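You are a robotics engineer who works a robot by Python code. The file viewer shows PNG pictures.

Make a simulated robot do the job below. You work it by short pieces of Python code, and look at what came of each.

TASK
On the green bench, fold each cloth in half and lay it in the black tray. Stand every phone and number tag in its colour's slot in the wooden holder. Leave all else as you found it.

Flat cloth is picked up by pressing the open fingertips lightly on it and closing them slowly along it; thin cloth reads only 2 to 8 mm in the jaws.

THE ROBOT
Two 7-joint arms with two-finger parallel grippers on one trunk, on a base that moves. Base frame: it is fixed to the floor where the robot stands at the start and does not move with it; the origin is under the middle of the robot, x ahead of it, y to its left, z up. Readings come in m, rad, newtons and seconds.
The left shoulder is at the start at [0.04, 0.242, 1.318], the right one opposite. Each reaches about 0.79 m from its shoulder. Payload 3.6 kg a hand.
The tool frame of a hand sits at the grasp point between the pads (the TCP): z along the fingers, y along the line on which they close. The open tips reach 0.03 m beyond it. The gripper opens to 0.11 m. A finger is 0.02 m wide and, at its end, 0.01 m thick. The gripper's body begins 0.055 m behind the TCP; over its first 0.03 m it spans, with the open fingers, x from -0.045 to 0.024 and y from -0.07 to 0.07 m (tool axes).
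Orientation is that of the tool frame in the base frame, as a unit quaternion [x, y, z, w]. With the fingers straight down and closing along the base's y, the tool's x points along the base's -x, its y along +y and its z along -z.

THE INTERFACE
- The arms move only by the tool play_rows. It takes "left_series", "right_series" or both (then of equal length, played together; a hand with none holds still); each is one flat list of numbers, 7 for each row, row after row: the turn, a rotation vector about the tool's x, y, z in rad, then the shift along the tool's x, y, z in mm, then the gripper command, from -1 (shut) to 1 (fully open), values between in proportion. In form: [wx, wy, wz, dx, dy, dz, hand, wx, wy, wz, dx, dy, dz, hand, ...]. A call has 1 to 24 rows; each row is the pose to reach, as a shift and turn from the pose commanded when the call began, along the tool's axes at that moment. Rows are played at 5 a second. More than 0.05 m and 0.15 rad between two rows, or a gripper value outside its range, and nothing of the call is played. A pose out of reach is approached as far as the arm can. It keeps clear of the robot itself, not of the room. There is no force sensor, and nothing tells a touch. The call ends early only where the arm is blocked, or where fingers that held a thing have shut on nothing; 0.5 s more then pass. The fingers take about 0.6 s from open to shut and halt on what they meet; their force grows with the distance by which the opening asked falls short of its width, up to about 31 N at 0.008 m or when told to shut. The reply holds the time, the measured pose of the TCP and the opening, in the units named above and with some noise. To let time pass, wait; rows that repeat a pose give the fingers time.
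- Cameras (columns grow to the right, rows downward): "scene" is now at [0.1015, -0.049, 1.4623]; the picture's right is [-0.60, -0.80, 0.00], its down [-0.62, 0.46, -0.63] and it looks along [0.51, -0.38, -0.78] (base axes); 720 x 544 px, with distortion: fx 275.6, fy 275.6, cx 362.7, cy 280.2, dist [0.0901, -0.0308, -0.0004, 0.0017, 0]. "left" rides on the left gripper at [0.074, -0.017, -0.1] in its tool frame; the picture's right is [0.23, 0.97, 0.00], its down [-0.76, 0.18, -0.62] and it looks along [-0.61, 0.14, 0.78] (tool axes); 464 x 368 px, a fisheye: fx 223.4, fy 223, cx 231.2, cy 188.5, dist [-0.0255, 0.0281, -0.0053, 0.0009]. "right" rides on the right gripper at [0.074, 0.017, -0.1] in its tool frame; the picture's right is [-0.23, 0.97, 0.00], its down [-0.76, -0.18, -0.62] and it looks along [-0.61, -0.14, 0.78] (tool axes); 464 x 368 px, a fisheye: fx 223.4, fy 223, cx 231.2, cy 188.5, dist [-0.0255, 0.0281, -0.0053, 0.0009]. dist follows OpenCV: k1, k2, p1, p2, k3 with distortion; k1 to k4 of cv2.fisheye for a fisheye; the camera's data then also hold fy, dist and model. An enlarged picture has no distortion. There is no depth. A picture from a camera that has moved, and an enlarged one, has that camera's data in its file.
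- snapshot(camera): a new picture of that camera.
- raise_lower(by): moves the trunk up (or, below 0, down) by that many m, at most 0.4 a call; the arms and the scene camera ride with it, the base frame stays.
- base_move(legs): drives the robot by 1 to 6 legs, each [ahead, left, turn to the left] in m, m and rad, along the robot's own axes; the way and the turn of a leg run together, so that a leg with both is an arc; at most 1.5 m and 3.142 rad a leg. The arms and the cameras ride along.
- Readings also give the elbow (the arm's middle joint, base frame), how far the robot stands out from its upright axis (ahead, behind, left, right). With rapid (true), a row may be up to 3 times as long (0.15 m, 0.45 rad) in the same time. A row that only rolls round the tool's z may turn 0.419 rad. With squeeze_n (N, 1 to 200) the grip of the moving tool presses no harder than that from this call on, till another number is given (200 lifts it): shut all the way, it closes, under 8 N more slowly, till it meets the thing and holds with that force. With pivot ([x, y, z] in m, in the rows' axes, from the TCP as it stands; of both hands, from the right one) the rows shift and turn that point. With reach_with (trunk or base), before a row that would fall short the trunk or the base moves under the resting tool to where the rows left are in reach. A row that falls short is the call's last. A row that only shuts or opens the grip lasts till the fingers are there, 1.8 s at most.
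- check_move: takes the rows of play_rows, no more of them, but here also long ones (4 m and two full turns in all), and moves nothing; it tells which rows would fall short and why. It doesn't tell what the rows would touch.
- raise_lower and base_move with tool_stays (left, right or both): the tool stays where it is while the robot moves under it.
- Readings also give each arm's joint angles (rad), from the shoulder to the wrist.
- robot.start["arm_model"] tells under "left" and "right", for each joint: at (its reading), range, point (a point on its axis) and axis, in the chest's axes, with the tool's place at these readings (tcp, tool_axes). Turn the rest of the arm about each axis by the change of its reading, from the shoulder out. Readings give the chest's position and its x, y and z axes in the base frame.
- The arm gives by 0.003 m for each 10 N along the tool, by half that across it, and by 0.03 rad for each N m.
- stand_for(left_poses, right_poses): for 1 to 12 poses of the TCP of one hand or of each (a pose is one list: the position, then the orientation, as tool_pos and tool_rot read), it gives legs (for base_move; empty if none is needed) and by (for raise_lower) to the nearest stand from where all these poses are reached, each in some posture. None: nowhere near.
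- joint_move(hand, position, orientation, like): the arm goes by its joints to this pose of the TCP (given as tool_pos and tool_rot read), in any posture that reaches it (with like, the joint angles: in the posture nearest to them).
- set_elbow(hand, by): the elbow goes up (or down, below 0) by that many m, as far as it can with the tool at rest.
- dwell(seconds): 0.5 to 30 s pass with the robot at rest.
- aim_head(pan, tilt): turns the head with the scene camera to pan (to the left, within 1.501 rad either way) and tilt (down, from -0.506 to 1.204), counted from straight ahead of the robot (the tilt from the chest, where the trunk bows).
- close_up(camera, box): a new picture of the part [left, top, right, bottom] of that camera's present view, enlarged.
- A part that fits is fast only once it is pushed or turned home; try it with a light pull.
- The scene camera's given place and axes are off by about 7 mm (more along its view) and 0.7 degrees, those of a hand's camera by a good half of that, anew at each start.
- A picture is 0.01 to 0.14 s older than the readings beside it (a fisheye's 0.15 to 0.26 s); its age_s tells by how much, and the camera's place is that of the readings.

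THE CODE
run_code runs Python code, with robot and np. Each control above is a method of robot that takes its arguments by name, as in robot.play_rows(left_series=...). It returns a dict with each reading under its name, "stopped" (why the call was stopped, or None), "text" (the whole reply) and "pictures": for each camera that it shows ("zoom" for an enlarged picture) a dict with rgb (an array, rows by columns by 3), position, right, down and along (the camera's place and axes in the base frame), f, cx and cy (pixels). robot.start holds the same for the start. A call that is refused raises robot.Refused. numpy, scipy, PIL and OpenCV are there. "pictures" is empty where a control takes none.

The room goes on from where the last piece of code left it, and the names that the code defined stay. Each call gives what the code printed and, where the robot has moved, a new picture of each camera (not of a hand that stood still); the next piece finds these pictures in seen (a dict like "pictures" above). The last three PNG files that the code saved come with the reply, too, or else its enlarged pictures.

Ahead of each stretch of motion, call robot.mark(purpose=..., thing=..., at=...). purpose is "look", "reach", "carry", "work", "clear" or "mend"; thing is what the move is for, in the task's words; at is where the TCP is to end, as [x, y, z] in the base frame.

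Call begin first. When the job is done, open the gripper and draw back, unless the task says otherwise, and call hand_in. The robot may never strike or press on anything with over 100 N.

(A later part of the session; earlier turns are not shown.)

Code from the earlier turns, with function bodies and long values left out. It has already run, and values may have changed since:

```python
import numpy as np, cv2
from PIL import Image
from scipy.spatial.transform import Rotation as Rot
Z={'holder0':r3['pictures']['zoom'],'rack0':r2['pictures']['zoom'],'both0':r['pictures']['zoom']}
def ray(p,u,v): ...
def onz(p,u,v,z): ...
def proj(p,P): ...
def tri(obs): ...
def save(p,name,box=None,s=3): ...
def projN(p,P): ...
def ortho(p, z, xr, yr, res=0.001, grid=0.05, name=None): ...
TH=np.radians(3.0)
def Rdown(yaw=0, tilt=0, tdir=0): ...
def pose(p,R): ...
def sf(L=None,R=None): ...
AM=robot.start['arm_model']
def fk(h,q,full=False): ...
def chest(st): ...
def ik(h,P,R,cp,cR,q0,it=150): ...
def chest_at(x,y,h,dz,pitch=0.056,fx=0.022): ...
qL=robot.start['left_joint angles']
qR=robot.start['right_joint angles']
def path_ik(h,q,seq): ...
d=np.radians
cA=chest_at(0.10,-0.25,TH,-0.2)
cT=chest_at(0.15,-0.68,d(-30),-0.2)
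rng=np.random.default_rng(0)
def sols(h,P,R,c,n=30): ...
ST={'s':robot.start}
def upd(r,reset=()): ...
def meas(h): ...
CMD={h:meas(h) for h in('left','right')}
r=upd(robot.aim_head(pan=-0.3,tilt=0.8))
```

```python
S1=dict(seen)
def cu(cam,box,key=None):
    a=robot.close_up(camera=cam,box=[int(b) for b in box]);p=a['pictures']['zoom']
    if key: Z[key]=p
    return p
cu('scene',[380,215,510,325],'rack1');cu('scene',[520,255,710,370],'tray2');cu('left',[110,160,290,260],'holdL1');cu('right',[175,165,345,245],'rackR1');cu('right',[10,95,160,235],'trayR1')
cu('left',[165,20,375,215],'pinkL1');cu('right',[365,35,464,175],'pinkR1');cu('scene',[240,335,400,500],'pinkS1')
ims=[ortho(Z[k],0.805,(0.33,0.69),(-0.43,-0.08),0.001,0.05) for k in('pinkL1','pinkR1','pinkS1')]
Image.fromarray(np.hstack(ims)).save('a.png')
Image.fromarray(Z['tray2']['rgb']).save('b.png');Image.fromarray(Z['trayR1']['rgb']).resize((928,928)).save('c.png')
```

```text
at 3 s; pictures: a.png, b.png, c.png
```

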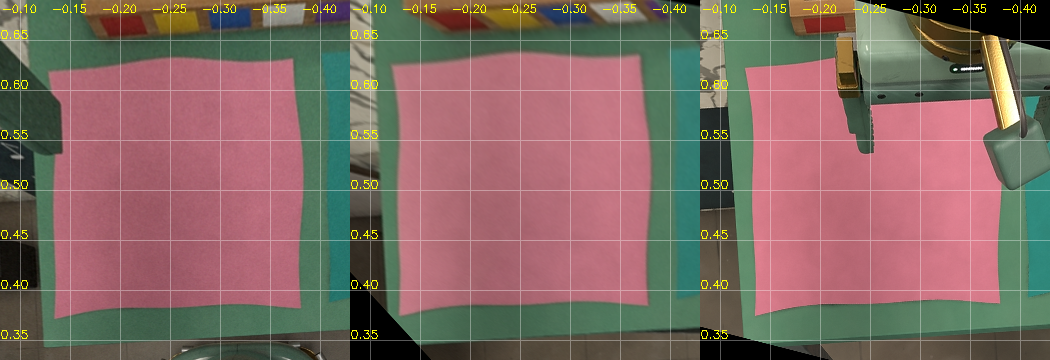

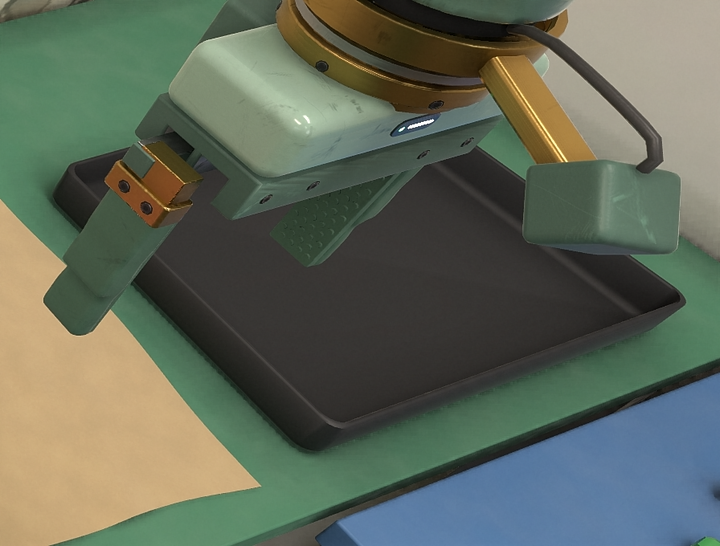

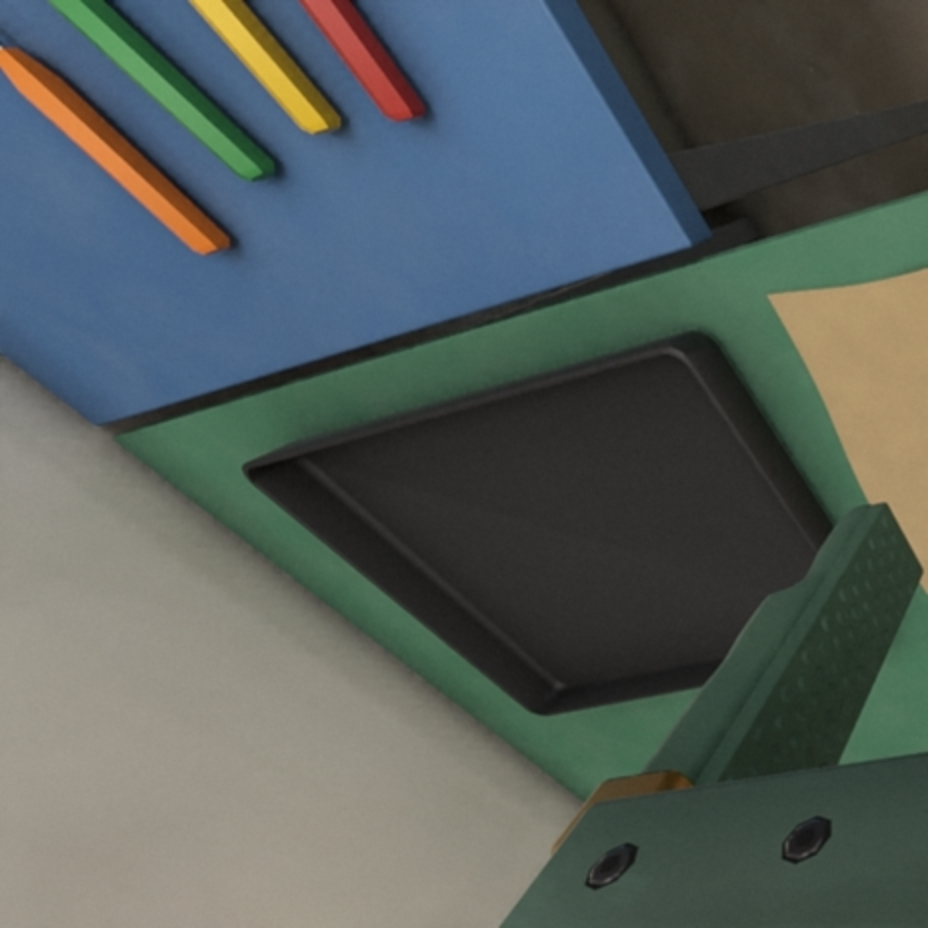

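```python
a,b=Z['tray2'],Z['trayR1']
print('nl',tri([(a,333,428),(b,339,173.5)]))
print('nr',tri([(a,686,301),(b,121.5,234),(Z['tray1'],577,198),(Z['rtray1'],107,194)]))
print('beige nr',tri([(a,261,486),(b,384,147.5),(Z['tray1'],255,490),(Z['rtray1'],347,108)]))
print('fr',tri([(b,270,357),(Z['rtray1'],276,292)]))
for z in(0.835,0.84):print(onz(a,68,164,z),onz(b,270,357,z))
print('floor',onz(b,155,229,0.809),onz(b,279,344,0.809))
print('bench corner',onz(b,57,218,0.805))
def cloth_mask(im,col):
    hsv=cv2.cvtColor(im,cv2.COLOR_RGB2HSV).astype(int);H,S,V=hsv[...,0],hsv[...,1],hsv[...,2]
    if col=='pink': m=((H>160)|(H<3))&(S>50)&(V>70)
    if col=='teal': m=(H>80)&(H<100)&(S>110)
    if col=='beige': m=(H>10)&(H<24)&(S>45)&(S<140)&(V>100)
    m=cv2.morphologyEx(m.astype(np.uint8),cv2.MORPH_OPEN,np.ones((3,3),np.uint8))
    n,l,st,_=cv2.connectedComponentsWithStats(m);return l==1+np.argmax(st[1:,4])
def cloth_geo(p,col,xr,yr,z=0.807):
    im=ortho(p,z,xr,yr,0.001,0);m=cloth_mask(im,col);i,j=np.nonzero(m);P=np.c_[xr[1]-i*.001,yr[1]-j*.001]
    c=P.mean(0);C={k:P[np.argmax((P-c)@np.array(v))] for k,v in dict(fl=(1,1),fr=(1,-1),nl=(-1,1),nr=(-1,-1)).items()}
    print(col,'centre',c,'area %.4f'%(len(P)*1e-6),C)
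    return P,C
for k in('pinkL1','pinkR1'): cloth_geo(Z[k],'pink',(0.33,0.69),(-0.43,-0.08))
for k in('left','right','scene'): cloth_geo(S1[k],'teal',(0.33,0.69),(-0.7,-0.38))
for k in('right','scene'): cloth_geo(S1[k],'beige',(0.36,0.69),(-0.96,-0.64))
```

```text
nl (array([ 0.4315, -0.9663,  0.8408]), [3.2, 3.2])
nr (array([ 0.4519, -1.2806,  0.834 ]), [4.6, 3.4, 3.9, 5.2])
beige nr (array([ 0.4223, -0.9314,  0.7975]), [3.7, 2.4, 2.5, 3.4])
fr (array([ 0.6836, -1.2737,  0.829 ]), [0.6, 0.6])
[ 0.6697 -0.9598  0.835 ] [ 0.679  -1.2645  0.835 ]
[ 0.6662 -0.9546  0.84  ] [ 0.6747 -1.2569  0.84  ]
floor [ 0.4567 -1.2706  0.809 ] [ 0.6754 -1.2652  0.809 ]
bench corner [ 0.422 -1.386  0.805]
pink centre [ 0.5039 -0.2577] area 0.0590 {'fl': array([ 0.616, -0.131]), 'fr': array([ 0.629, -0.371]), 'nl': array([ 0.373, -0.136]), 'nr': array([ 0.383, -0.379])}
pink centre [ 0.5081 -0.2547] area 0.0604 {'fl': array([ 0.622, -0.127]), 'fr': array([ 0.632, -0.369]), 'nl': array([ 0.376, -0.133]), 'nr': array([ 0.386, -0.378])}
teal centre [ 0.5118 -0.5365] area 0.0550 {'fl': array([ 0.634, -0.403]), 'fr': array([ 0.645, -0.643]), 'nl': array([ 0.389, -0.41 ]), 'nr': array([ 0.401, -0.657])}
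teal centre [ 0.5104 -0.5324] area 0.0515 {'fl': array([ 0.637, -0.405]), 'fr': array([ 0.647, -0.644]), 'nl': array([ 0.394, -0.409]), 'nr': array([ 0.402, -0.652])}
teal centre [ 0.5205 -0.5367] area 0.0539 {'fl': array([ 0.648, -0.473]), 'fr': array([ 0.651, -0.639]), 'nl': array([ 0.396, -0.408]), 'nr': array([ 0.409, -0.65 ])}
beige centre [ 0.5389 -0.8017] area 0.0577 {'fl': array([ 0.652, -0.679]), 'fr': array([ 0.66 , -0.914]), 'nl': array([ 0.411, -0.684]), 'nr': array([ 0.421, -0.924])}
beige centre [ 0.5452 -0.796 ] area 0.0568 {'fl': array([ 0.657, -0.674]), 'fr': array([ 0.669, -0.908]), 'nl': array([ 0.415, -0.682]), 'nr': array([ 0.429, -0.921])}
at 3 s; pictures: none, as the robot has not moved
```

```python
from scipy.spatial.transform import Slerp
G={'left':1.0,'right':1.0}
def gw(w): return float(np.clip(2*w/0.11-1,-1,1))
def rows_of(h,tr):
    P0,R0=CMD[h];out=[]
    for P,R,g in tr:
        out+=list((R0.inv()*R).as_rotvec())+list(R0.inv().apply(np.array(P)-P0)*1000)+[g]
    return [float(x) for x in out]
def play(left=None,right=None,check=False,quiet=False,**kw):
    T={k:v for k,v in(('left',left),('right',right)) if v is not None}
    n=max(len(v) for v in T.values())
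    T={k:v+[v[-1]]*(n-len(v)) for k,v in T.items()}
    if check:
        st=max(1,int(np.ceil(n/24)));idx=list(range(n-1,-1,-st))[::-1]
        return robot.check_move(**{k+'_series':rows_of(k,[v[i] for i in idx]) for k,v in T.items()})['text']
    for i in range(0,n,24):
        r=robot.play_rows(**{k+'_series':rows_of(k,v[i:i+24]) for k,v in T.items()},**kw)
        upd(r)
        for k,v in T.items():
            P,R,g=v[i:i+24][-1];CMD[k]=(np.array(P,float),R);G[k]=g
        if r.get('stopped'):
            print(r['text']);break
    if not quiet:
        for k in T:
            P,R=meas(k);print(k,'at',P,'err mm',np.round((P-CMD[k][0])*1000,1),'rot err',np.round((R*CMD[k][1].inv()).as_rotvec(),3),'w',r[k+'_gripper_width'],'q',np.round(r[k+'_joint angles'],2))
    return r
def ease(t,a=0.25):
    # trapezoid speed profile, 0..1
    v=1/(1-a)
    return np.where(t<a,v*t*t/(2*a),np.where(t>1-a,1-v*(1-t)**2/(2*a),v*(t-a/2)))
def curve(start,way,step=0.035,rstep=0.12,n=None,rnd=0.03,a=0.2):
    # polyline through (P,R,g) with rounded corners, evenly timed
    W=[start]+list(way);Ps=np.array([w[0] for w in W],float);Rs=Rot.concatenate([w[1] for w in W]);gs=np.array([w[2] for w in W],float)
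    L=np.array([max(np.linalg.norm(Ps[i+1]-Ps[i])/step,(Rs[i+1]*Rs[i].inv()).magnitude()/rstep,1e-3) for i in range(len(W)-1)])
    s=np.r_[0,np.cumsum(L)];sl=Slerp(s,Rs)
    if n is None: n=int(np.ceil(s[-1]/(1-a)))
    out=[]
    for t in ease(np.arange(1,n+1)/n,a)*s[-1]:
        t=min(float(t),s[-1]);w=min(rnd/step,t,s[-1]-t);tt=t+np.linspace(-w,w,9)
        P=np.array([np.interp(tt,s,Ps[:,k]).mean() for k in range(3)])
        out.append((P,sl(t),float(np.interp(t,s,gs))))
    return out
def cur(h): return (CMD[h][0],CMD[h][1],G[h])
def line(h,P,R=None,g=None,n=None,**kw):
    return curve(cur(h),[(np.array(P,float),R if R is not None else CMD[h][1],G[h] if g is None else g)],n=n,**kw)
CMD={h:meas(h) for h in('left','right')}
YB=d(2.7);RC=Rdown(d(90)+YB)
tr=line('left',[0.49,-0.15,1.15],RC,gw(0.05))
print(len(tr),play(left=tr,check=True))
robot.mark(purpose='reach',thing='pink cloth',at=[0.50,-0.155,0.835])
r=play(left=tr)
cp,cR=chest(r)
print(ik('right',[0.50,-0.37,1.15],RC,cp,cR,[1.67,0.59,-1.92,1.95,-2.1,1.49,2.51]))
```

```text
17 every row is in reach
left at [ 0.4902 -0.1505  1.1498] err mm [ 0.2 -0.5 -0.2] rot err [-0.002  0.004 -0.002] w 0.0499 q [ 1.81  0.58 -1.71  2.   -1.99  1.77 -0.72]
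(array([ 1.807 ,  0.5837, -1.705 ,  2.0066, -2.0018,  1.7809,  2.4277]), np.float64(3.4754417901404107e-16), array([ 0.4389, -0.652 ,  1.3635]))
at 7 s; pictures: scene, left
```

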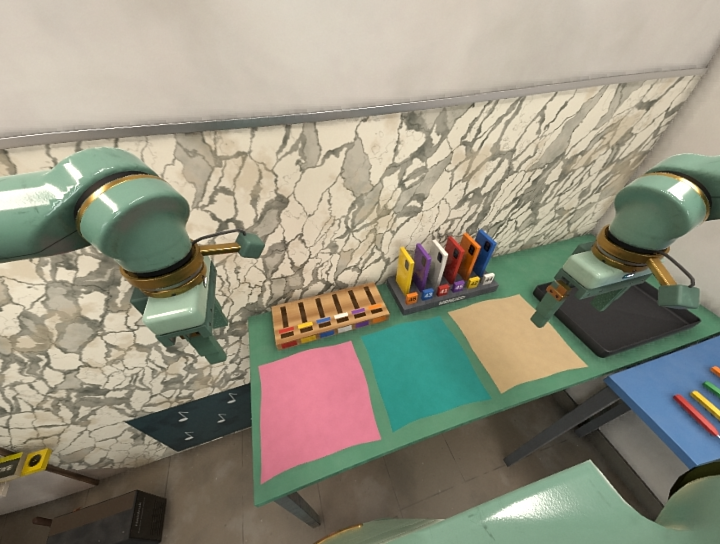

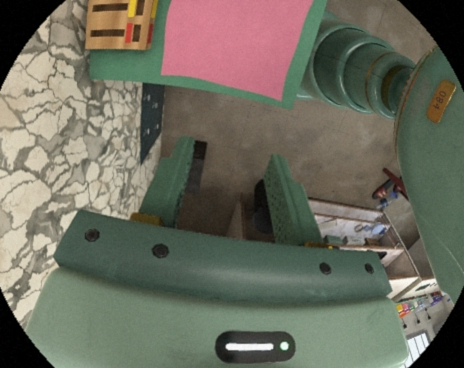

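```python
S2=dict(seen)
cu('scene',[268,270,398,365],'hold2');cu('scene',[380,220,510,322],'rack2');cu('scene',[240,335,400,500],'pinkS2')
q0=np.array(r['right_joint angles']);q1,_,_=ik('right',[0.49,-0.42,1.15],RC,cp,cR,[1.67,0.59,-1.92,1.95,-2.1,1.49,2.51])
for t in np.linspace(0,1,11):
    P,Rm,pts,_=fk('right',q0+(q1-q0)*t,True);print(np.round(t,1),cp+cR@P,'z',np.round((cR@Rm)[:,2],2),'x',np.round((cR@Rm)[:,0],2),'elbow',np.round(cp+cR@pts[3],2))
```

```text
0.0 [ 0.4282 -0.7068  1.1095] z [-0. -0. -1.] x [-1.   -0.05  0.  ] elbow [ 0.22 -0.78  1.49]
0.1 [ 0.4203 -0.7054  1.0997] z [ 0.02  0.09 -1.  ] x [-0.84  0.54  0.04] elbow [ 0.19 -0.8   1.45]
0.2 [ 0.4193 -0.6888  1.0862] z [ 0.02  0.2  -0.98] x [-0.42  0.89  0.17] elbow [ 0.18 -0.82  1.41]
0.3 [ 0.4254 -0.6596  1.0744] z [ 0.02  0.29 -0.96] x [0.09 0.95 0.29] elbow [ 0.18 -0.83  1.36]
0.4 [ 0.4364 -0.6215  1.0681] z [-0.01  0.37 -0.93] x [0.55 0.78 0.31] elbow [ 0.19 -0.83  1.32]
0.5 [ 0.4493 -0.5786  1.0692] z [-0.04  0.41 -0.91] x [0.86 0.48 0.18] elbow [ 0.23 -0.82  1.29]
0.6 [ 0.4614 -0.5351  1.0775] z [-0.08  0.42 -0.9 ] x [ 0.99  0.14 -0.03] elbow [ 0.26 -0.81  1.27]
0.7 [ 0.471  -0.4949  1.0914] z [-0.11  0.38 -0.92] x [ 0.95 -0.22 -0.21] elbow [ 0.31 -0.79  1.27]
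0.8 [ 0.4781 -0.4612  1.1088] z [-0.12  0.29 -0.95] x [ 0.77 -0.58 -0.27] elbow [ 0.35 -0.76  1.28]
0.9 [ 0.4838 -0.4359  1.1284] z [-0.08  0.16 -0.98] x [ 0.46 -0.87 -0.18] elbow [ 0.39 -0.73  1.31]
1.0 [ 0.49 -0.42  1.15] z [ 0. -0. -1.] x [ 0.05 -1.   -0.  ] elbow [ 0.41 -0.7   1.35]
at 7 s; pictures: 037_zoom.png, 038_zoom.png, 039_zoom.png
```

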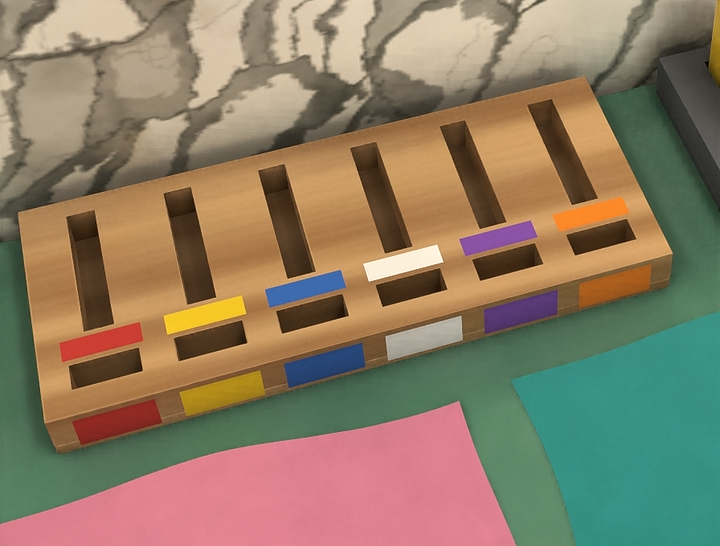

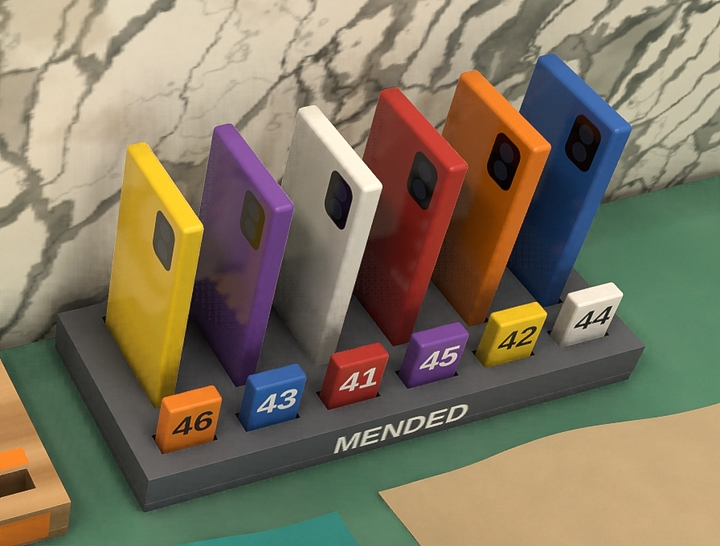

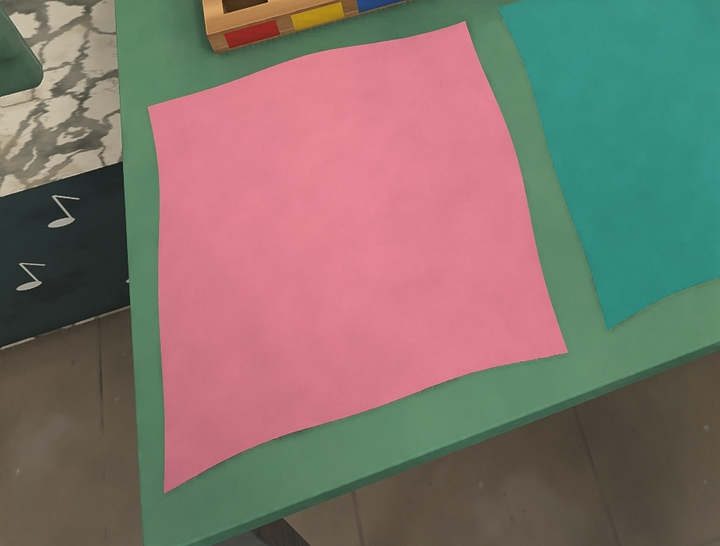

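```python
robot.mark(purpose='reach',thing='pink cloth',at=[0.51,-0.358,0.835])
Pt=[0.505,-0.375,1.15]
q1,_,_=ik('right',Pt,RC,cp,cR,q1)
r=upd(robot.joint_move(hand='right',position=Pt,orientation=[float(x) for x in RC.as_quat()],like=[float(x) for x in q1]),('right',))
print(r['right_tool_pos'],r['right_joint angles'])
if not r['stopped']:
    r=upd(robot.raise_lower(by=-0.2),('left','right'))
print(r['text'])
```

```text
[0.5048, -0.3745, 1.1497] [1.815, 0.597, -1.702, 1.995, -1.997, 1.791, 2.4]
t: 15.6
left_tool_pos: [0.4904, -0.1506, 0.9509]
left_tool_rot: [0.722, -0.691, 0.0, 0.001]
left_gripper_width: 0.0499
left_joint angles: [1.957, 0.611, -1.662, 2.21, -2.016, 1.801, -0.553]
left_elbow: [0.451, 0.1361, 1.1598]
right_tool_pos: [0.505, -0.3748, 0.9503]
right_tool_rot: [0.724, -0.69, -0.001, 0.0]
right_gripper_width: 0.11
right_joint angles: [1.778, 0.635, -1.475, 2.208, -2.192, 2.021, 2.475]
right_elbow: [0.492, -0.6631, 1.117]
trunk travel left (down, up): [-0.232, 0.531]
robot x, y, heading: [0.106, -0.2754, 0.052]
stands out: [0.46, 0.32, 0.46, 0.47]
chest position: [0.1841, -0.2746, 1.1202]
chest axes: [[0.9756, 0.0495, -0.2139], [-0.0507, 0.9987, 0.0], [0.2136, 0.0108, 0.9769]]
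head pan, tilt: [-0.302, 0.799]
at 16 s; pictures: scene, right, left
```

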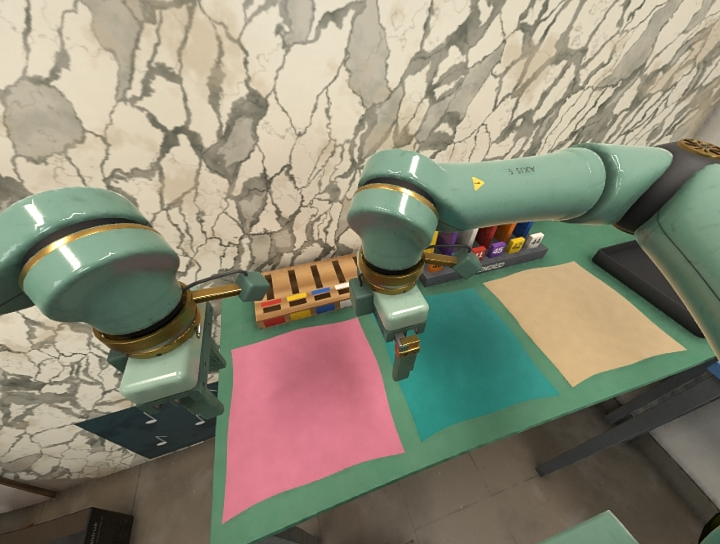

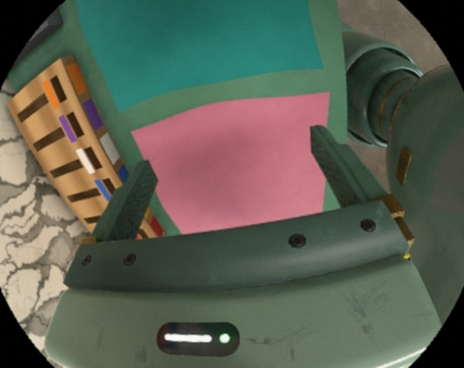

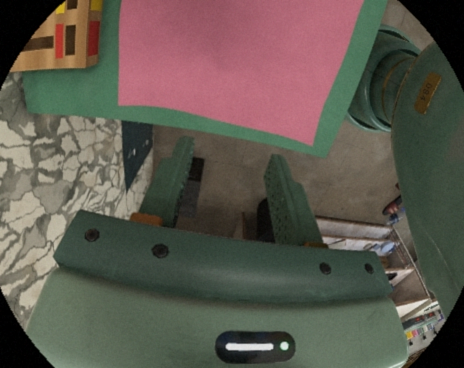

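```python
S3=dict(seen)
a=cu('left',[100,0,380,170],'pinkL3');b=cu('right',[110,70,350,200],'pinkR3');c=cu('scene',[205,305,420,535],'pinkS3')
ims=[ortho(p,0.806,(0.33,0.69),(-0.43,-0.08),0.001,0.05) for p in(a,b,c)]
Image.fromarray(np.hstack(ims)).save('a.png')
for p in (S3['left'],S3['right'],c): cloth_geo(p,'pink',(0.33,0.69),(-0.43,-0.08),0.806)
print('plate',tri([(S3['left'],428,92),(S3['right'],404,165)]))
# same camera, two heights
print('nl',tri([(S3['left'],313,146),(S2['left'],280.5,101)]),'fl',tri([(S3['left'],119,105),(S2['left'],162,74)]))
```

```text
pink centre [ 0.4985 -0.2056] area 0.0357 {'fl': array([ 0.623, -0.126]), 'fr': array([ 0.637, -0.25 ]), 'nl': array([ 0.379, -0.133]), 'nr': array([ 0.391, -0.326])}
pink centre [ 0.5147 -0.276 ] area 0.0473 {'fl': array([ 0.627, -0.173]), 'fr': array([ 0.634, -0.37 ]), 'nl': array([ 0.39 , -0.182]), 'nr': array([ 0.391, -0.378])}
pink centre [ 0.5086 -0.2548] area 0.0588 {'fl': array([ 0.62 , -0.127]), 'fr': array([ 0.633, -0.368]), 'nl': array([ 0.377, -0.136]), 'nr': array([ 0.389, -0.378])}
plate (array([ 0.2639, -0.273 ,  0.829 ]), [0.3, 0.3])
nl (array([ 0.3811, -0.1351,  0.8163]), [0.8, 0.8]) fl (array([ 0.6228, -0.126 ,  0.8079]), [1.6, 1.6])
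at 16 s; pictures: a.png
```

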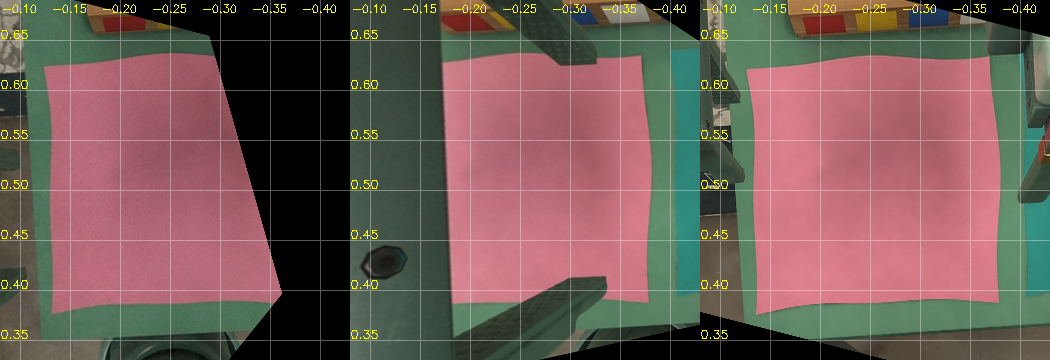

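```python
RC=Rdown(d(90)+d(2.4))
def down_to(h,P,R,g,n=9):
    P=np.array(P,float)
    return curve(cur(h),[(P+[0,0,0.05],R,g),(P+[0,0,0.006],R,g)],n=n-2,a=0.3)+[(P+[0,0,0.002],R,g),(P,R,g)]
robot.mark(purpose='reach',thing='pink cloth',at=[0.504,-0.153,0.835])
r=play(left=down_to('left',[0.504,-0.153,0.835],RC,gw(0.05)),right=down_to('right',[0.512,-0.359,0.835],RC,gw(0.05)))
a=cu('left',[120,60,360,260]);b=cu('right',[110,60,350,260])
```

```text
left at [ 0.5035 -0.1523  0.8338] err mm [-0.5  0.7 -1.2] rot err [ 0.003 -0.006  0.003] w 0.0499 q [ 1.73  0.57 -1.83  2.12 -2.25  1.62 -0.48]
right at [ 0.5125 -0.3593  0.8351] err mm [ 0.5 -0.3  0.1] rot err [-0.001 -0.004 -0.002] w 0.0503 q [ 1.55  0.58 -1.63  2.11 -2.42  1.84  2.55]
at 19 s; pictures: scene, right, left, 047_zoom.png, 048_zoom.png
```

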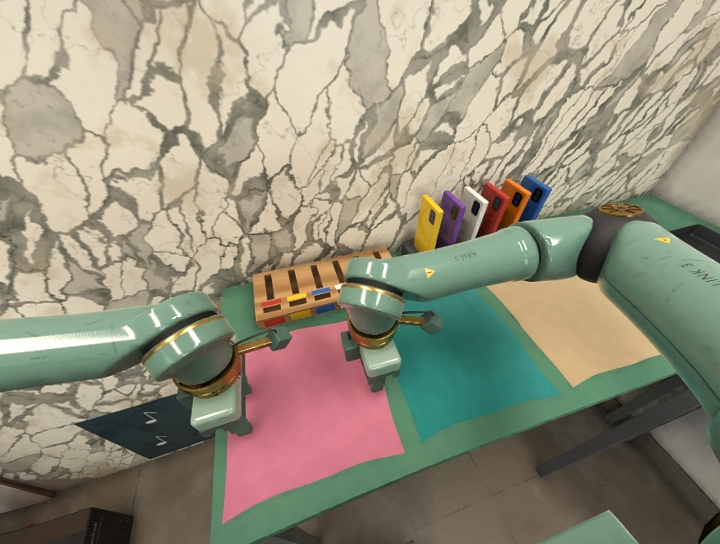

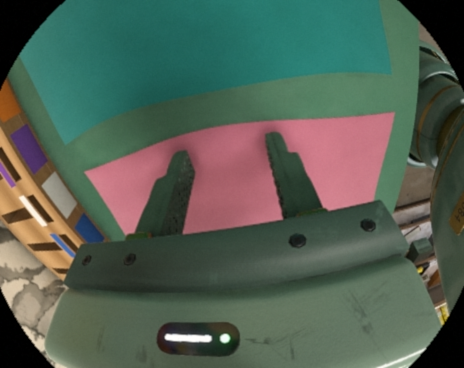

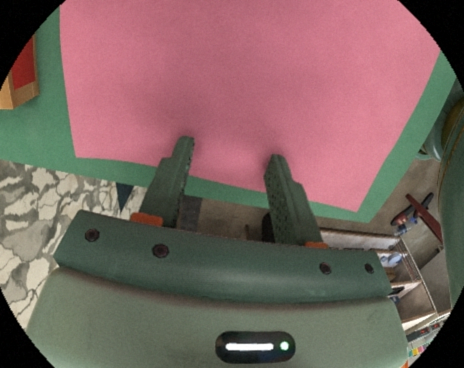

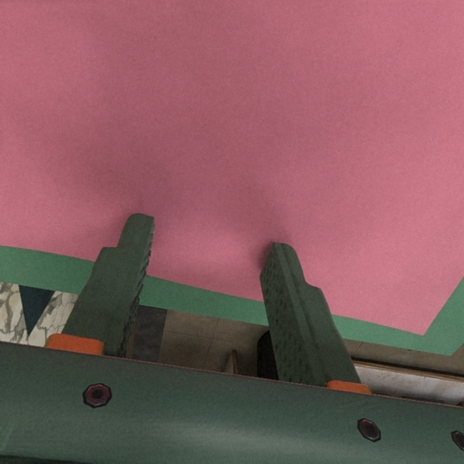

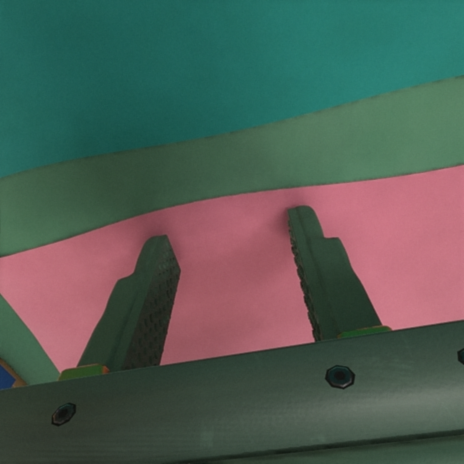

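```python
S4=dict(seen)
def corner(p,P0,col,v,z=0.806,w=0.025,res=0.00025):
    xr=(P0[0]-w,P0[0]+w);yr=(P0[1]-w,P0[1]+w)
    im=ortho(p,z,xr,yr,res,0);m=cloth_mask(im,col);i,j=np.nonzero(m);P=np.c_[xr[1]-i*res,yr[1]-j*res]
    Q=P[np.argmax(P@np.array(v))];return (p,*proj(p,[Q[0],Q[1],z]))
a=cu('left',[50,120,400,240]);b=cu('right',[60,90,420,200])
for nm,P0,v,ps in(('fl',(0.623,-0.126),(1,1),(Z['pinkL3'],S4['left'])),('nl',(0.379,-0.133),(-1,1),(Z['pinkL3'],S4['left'])),('fr',(0.634,-0.37),(1,-1),(Z['pinkR3'],S4['right'])),('nr',(0.389,-0.378),(-1,-1),(Z['pinkR3'],S4['right']))):
    print(nm,tri([corner(p,P0,'pink',v) for p in ps]))
```

```text
fl (array([ 0.6246, -0.1227,  0.8027]), [0.3, 0.3])
nl (array([ 0.3758, -0.1306,  0.8017]), [0.3, 0.3])
fr (array([ 0.6364, -0.3695,  0.8028]), [0.5, 0.5])
nr (array([ 0.3867, -0.3763,  0.8005]), [0.1, 0.1])
at 19 s; pictures: 050_zoom.png, 051_zoom.png
```

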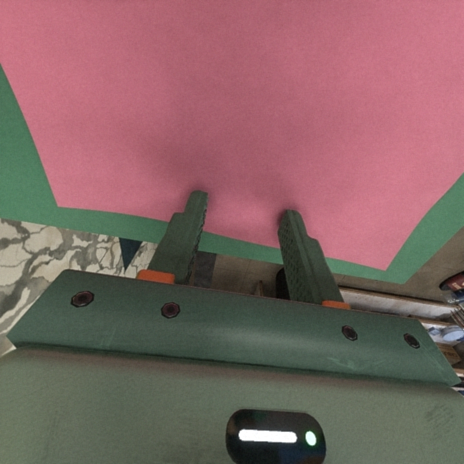

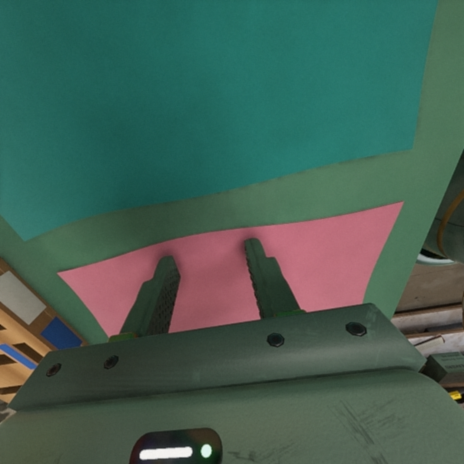

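```python
robot.mark(purpose='reach',thing='pink cloth',at=[0.504,-0.153,0.830])
r=play(left=line('left',[0.504,-0.153,0.830],n=2),right=line('right',[0.512,-0.359,0.830],n=2))
```

```text
left at [ 0.5037 -0.1521  0.8311] err mm [-0.3  0.9  1.1] rot err [ 0.003 -0.006  0.003] w 0.0495 q [ 1.72  0.56 -1.83  2.11 -2.26  1.61 -0.48]
right at [ 0.5121 -0.3589  0.8301] err mm [0.1 0.1 0.1] rot err [-0.001 -0.004 -0.002] w 0.0503 q [ 1.54  0.57 -1.63  2.11 -2.43  1.83  2.56]
at 19 s; pictures: scene, right
```

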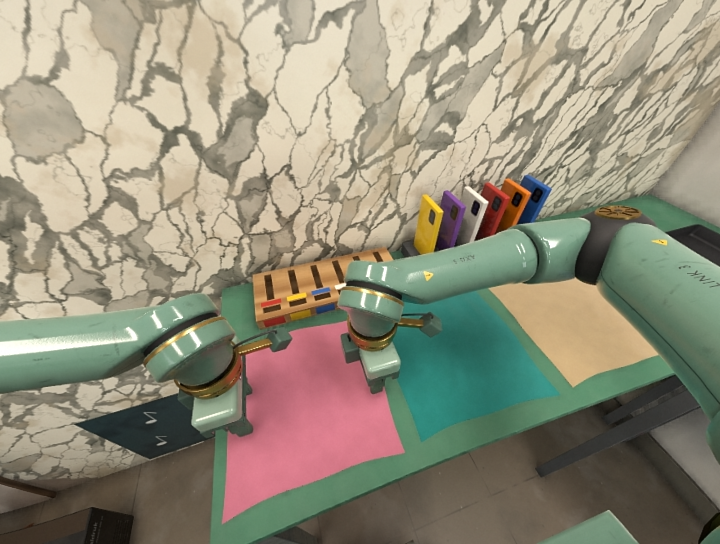

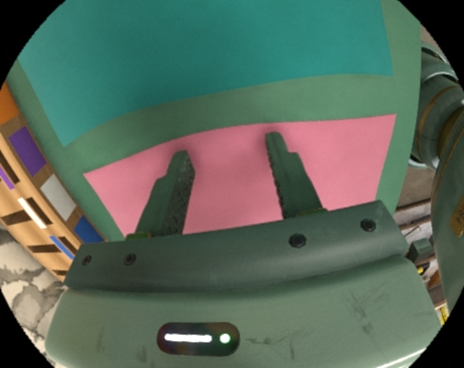

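```python
r=play(left=line('left',[0.504,-0.153,0.829],n=2),right=line('right',[0.512,-0.359,0.827],n=2))
```

```text
left at [ 0.5038 -0.1522  0.831 ] err mm [-0.2  0.8  2. ] rot err [ 0.001 -0.001  0.003] w 0.0495 q [ 1.72  0.56 -1.83  2.11 -2.25  1.61 -0.48]
right at [ 0.5122 -0.3589  0.8298] err mm [0.2 0.1 2.8] rot err [-0.    -0.    -0.002] w 0.0503 q [ 1.53  0.58 -1.63  2.1  -2.43  1.83  2.55]
at 20 s; pictures: scene
```

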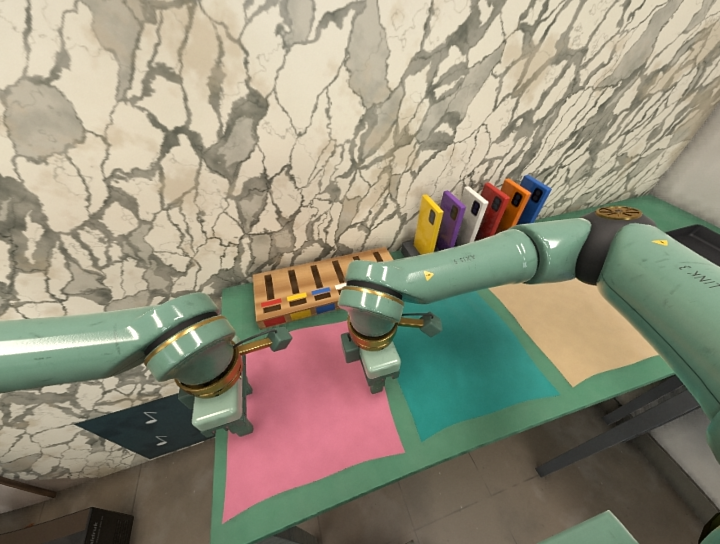

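```python
def closing(h,w0,n=8):
    P,R=CMD[h];return [(P,R,gw(w)) for w in np.linspace(w0,0,n+1)[1:]]+[(P,R,-1.0)]
robot.mark(purpose='work',thing='pink cloth',at=[0.504,-0.153,0.829])
r=play(left=closing('left',0.05),right=closing('right',0.05))
a=cu('left',[120,60,360,260]);b=cu('right',[110,60,350,260]);c=cu('scene',[205,305,420,535])
```

```text
left at [ 0.5032 -0.1524  0.8309] err mm [-0.8  0.6  1.9] rot err [ 0.004 -0.001  0.001] w 0.002 q [ 1.72  0.56 -1.83  2.11 -2.25  1.61 -0.48]
right at [ 0.5113 -0.3589  0.8298] err mm [-0.7  0.1  2.8] rot err [-0.003  0.003 -0.002] w 0.002 q [ 1.54  0.57 -1.63  2.1  -2.43  1.83  2.55]
at 23 s; pictures: scene, right, left, 057_zoom.png, 058_zoom.png, 059_zoom.png
```

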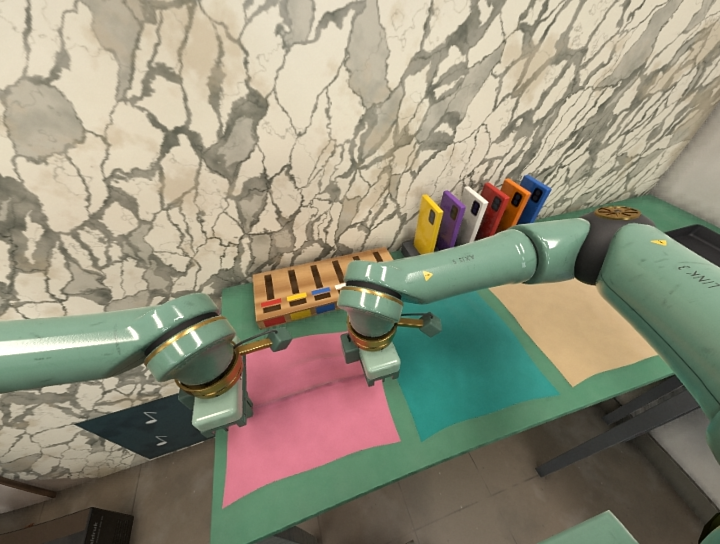

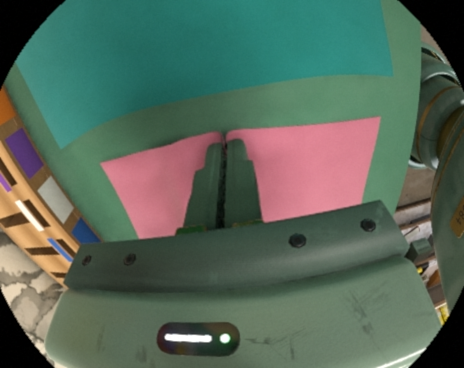

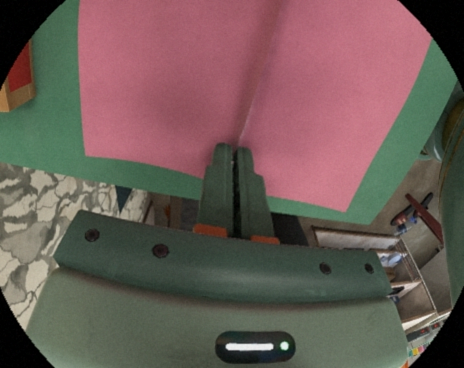

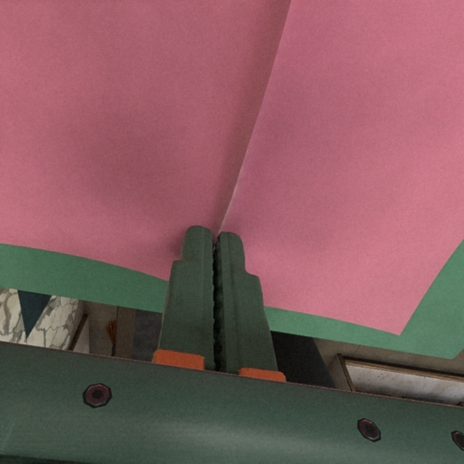

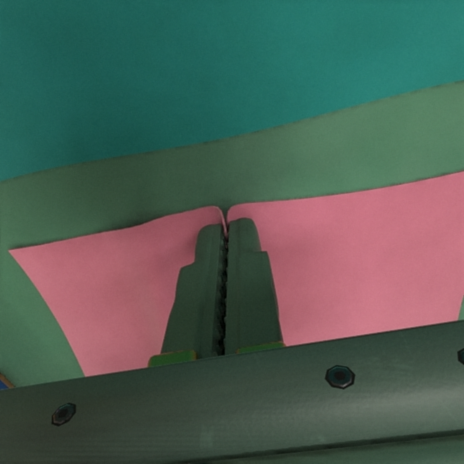

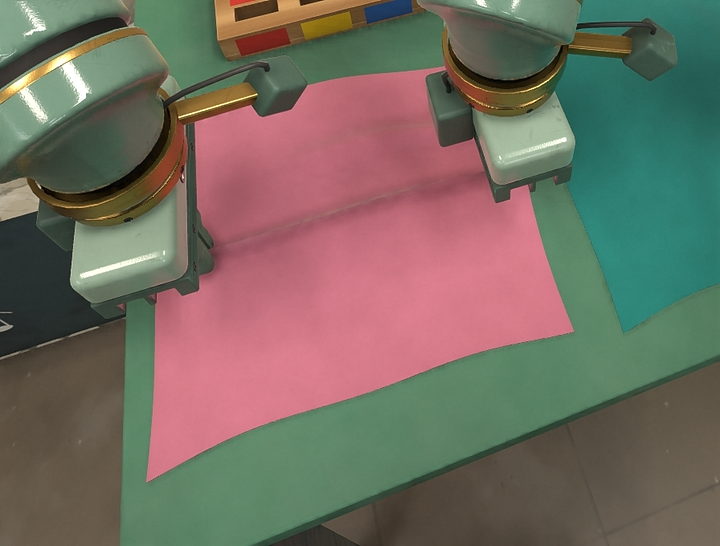

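```python
robot.mark(purpose='work',thing='pink cloth',at=[0.504,-0.153,1.0])
r=play(left=line('left',[0.504,-0.153,1.0],n=13,a=0.3),right=line('right',[0.512,-0.359,0.999],n=13,a=0.3))
a=cu('left',[120,20,360,220]);b=cu('right',[110,20,350,220]);c=cu('scene',[150,250,450,535])
```

```text
left at [ 0.5039 -0.1526  0.9993] err mm [-0.1  0.4 -0.7] rot err [0.006 0.    0.001] w 0.002 q [ 2.06  0.59 -1.61  2.13 -1.92  1.88 -0.65]
right at [ 0.5122 -0.359   0.9994] err mm [0.2 0.  0.4] rot err [-0.001 -0.001 -0.002] w 0.002 q [ 1.87  0.57 -1.4   2.13 -2.13  2.12  2.43]
at 27 s; pictures: scene, right, left, 062_zoom.png, 063_zoom.png, 064_zoom.png
```

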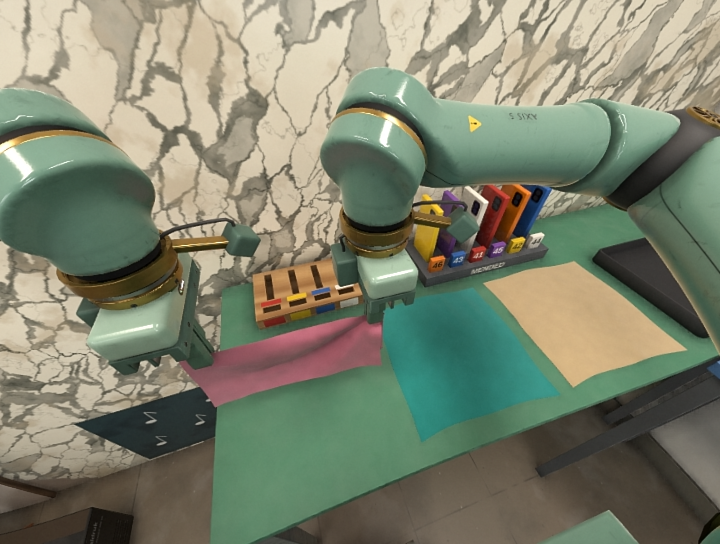

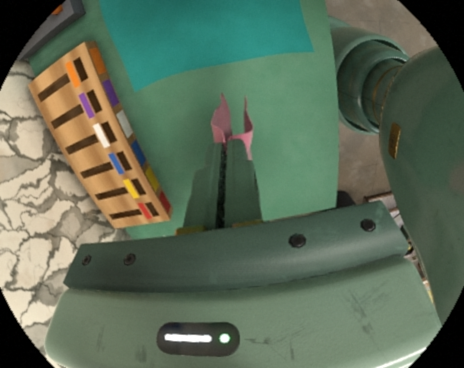

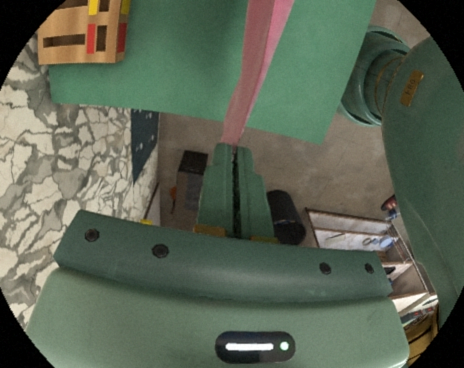

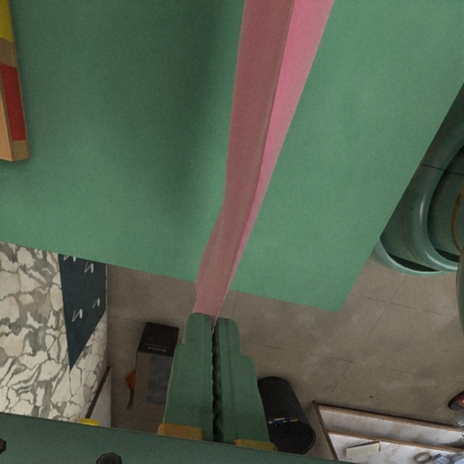

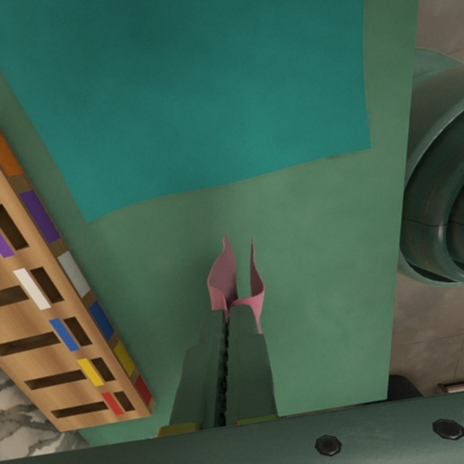

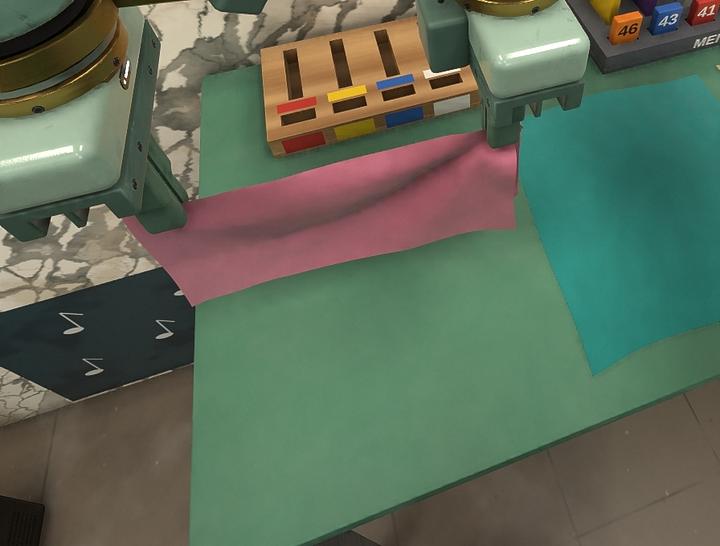

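```python
def chest2(x,y,h): return chest_at(x,y,h,-0.198,0.2155,0.078)
def leg_to(x,y,h):
    x0,y0,h0=ST['s']['robot x, y, heading'];th=h-h0
    D=Rot.from_euler('z',-h0).apply([x-x0,y-y0,0])[:2]
    V=np.eye(2) if abs(th)<1e-6 else np.array([[np.sin(th),-(1-np.cos(th))],[1-np.cos(th),np.sin(th)]])/th
    return [float(v) for v in np.linalg.solve(V,D)]+[float(th)]
TS=(0.14,-0.68,d(-30));cT=chest2(*TS)
for h,yt,dx in(('left',-1.015,-0.005),('right',-1.221,0.005)):
    print(h);path_ik(h,r[h+'_joint angles'],[(nm,[x+dx,yt,z],Rdown(d(93),d(t),TH),cT) for nm,x,z,t in(('a',0.645,0.96,15),('b',0.53,0.84,20),('c',0.47,0.84,20),('d',0.45,0.95,20))])
print(leg_to(*TS))
```

```text
left
    a [ 2.03 -0.15 -1.91  0.98 -1.94  1.71 -0.42] err 0.000 elbow [ 0.57 -0.73  1.18]
    b [ 1.87 -0.29 -2.02  1.25 -2.11  1.59  0.1 ] err 0.000 elbow [ 0.54 -0.76  1.13]
    c [ 1.89 -0.38 -2.01  1.31 -2.11  1.62  0.23] err 0.000 elbow [ 0.52 -0.78  1.13]
    d [ 2.17 -0.37 -1.88  1.38 -1.92  1.73  0.15] err 0.000 elbow [ 0.5  -0.77  1.21]
right
    a [ 1.89  0.38 -1.72  0.81 -1.83  1.55  0.95] err 0.000 elbow [ 0.32 -1.16  1.14]
    b [ 1.58  0.86 -1.58  1.52 -2.08  1.24  1.33] err 0.000 elbow [ 0.19 -1.24  1.07]
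    c [ 1.47  1.05 -1.47  1.74 -2.16  1.28  1.35] err 0.000 elbow [ 0.13 -1.25  1.06]
    d [ 1.71  1.14 -1.43  1.86 -2.09  1.55  1.26] err 0.000 elbow [ 0.1  -1.25  1.11]
[0.12936033865164476, -0.3908338388842681, -0.5755987755982989]
at 27 s; pictures: none, as the robot has not moved
```

```python
TS=(0.14,-0.68,d(-34))
def rebase(old):
    # carry the commanded poses along with the chest, so the two hands keep their spacing
    for h in('left','right'): CMD[h]=meas(h)
robot.mark(purpose='carry',thing='pink cloth',at=[0.53,-1.017,0.84])
r=upd(robot.base_move(legs=[leg_to(*TS)]),('left','right'))
print(r['text'])
```

```text
t: 29.8
left_tool_pos: [0.5308, -0.8283, 0.9992]
left_tool_rot: [-0.463, 0.886, 0.002, 0.003]
left_gripper_width: 0.002
left_joint angles: [2.063, 0.59, -1.614, 2.129, -1.92, 1.881, -0.649]
left_elbow: [0.6591, -0.5689, 1.1899]
right_tool_pos: [0.4131, -0.9978, 0.9989]
right_tool_rot: [-0.462, 0.887, 0.0, -0.001]
right_gripper_width: 0.002
right_joint angles: [1.871, 0.567, -1.405, 2.129, -2.128, 2.121, 2.431]
right_elbow: [0.2299, -1.2169, 1.1439]
trunk travel left (down, up): [-0.233, 0.53]
robot x, y, heading: [0.1377, -0.6847, -0.602]
stands out: [0.46, 0.3, 0.45, 0.45]
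chest position: [0.203, -0.7323, 1.1199]
chest axes: [[0.8061, -0.5515, -0.2147], [0.5647, 0.8253, 0.0005], [0.1769, -0.1216, 0.9767]]
head pan, tilt: [-0.302, 0.799]
at 30 s; pictures: scene, right, left
```

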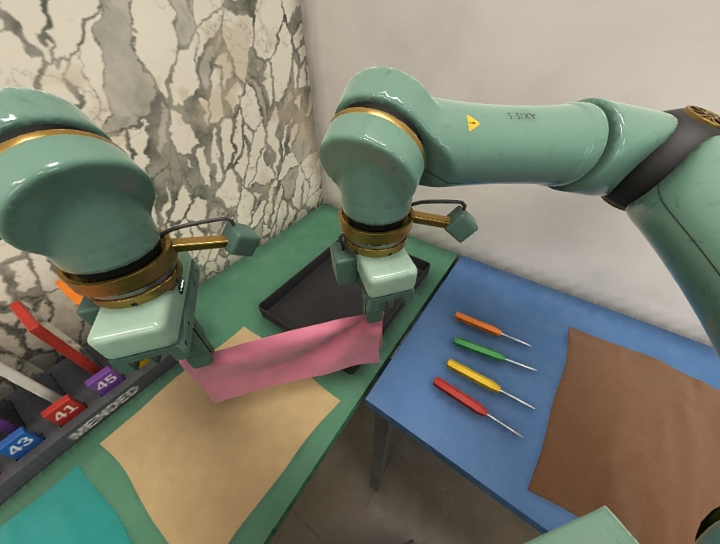

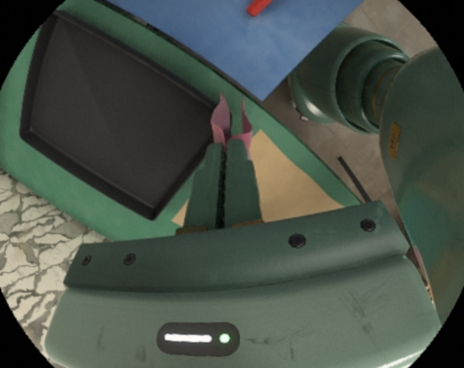

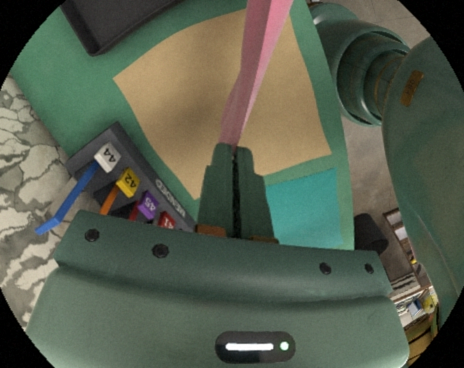

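```python
S5=dict(seen)
ims=[ortho(S5[k],0.833,(0.35,0.75),(-1.45,-0.9),0.001,0.05) for k in('right','scene')]
ims2=[ortho(S5[k],0.803,(0.35,0.75),(-1.45,-0.9),0.001,0.05) for k in('right','scene')]
im=np.vstack([np.hstack(ims),np.hstack(ims2)])
Image.fromarray((255*(im/255.)**0.6).astype(np.uint8)).save('a.png')
```

```text
at 30 s; pictures: a.png
```

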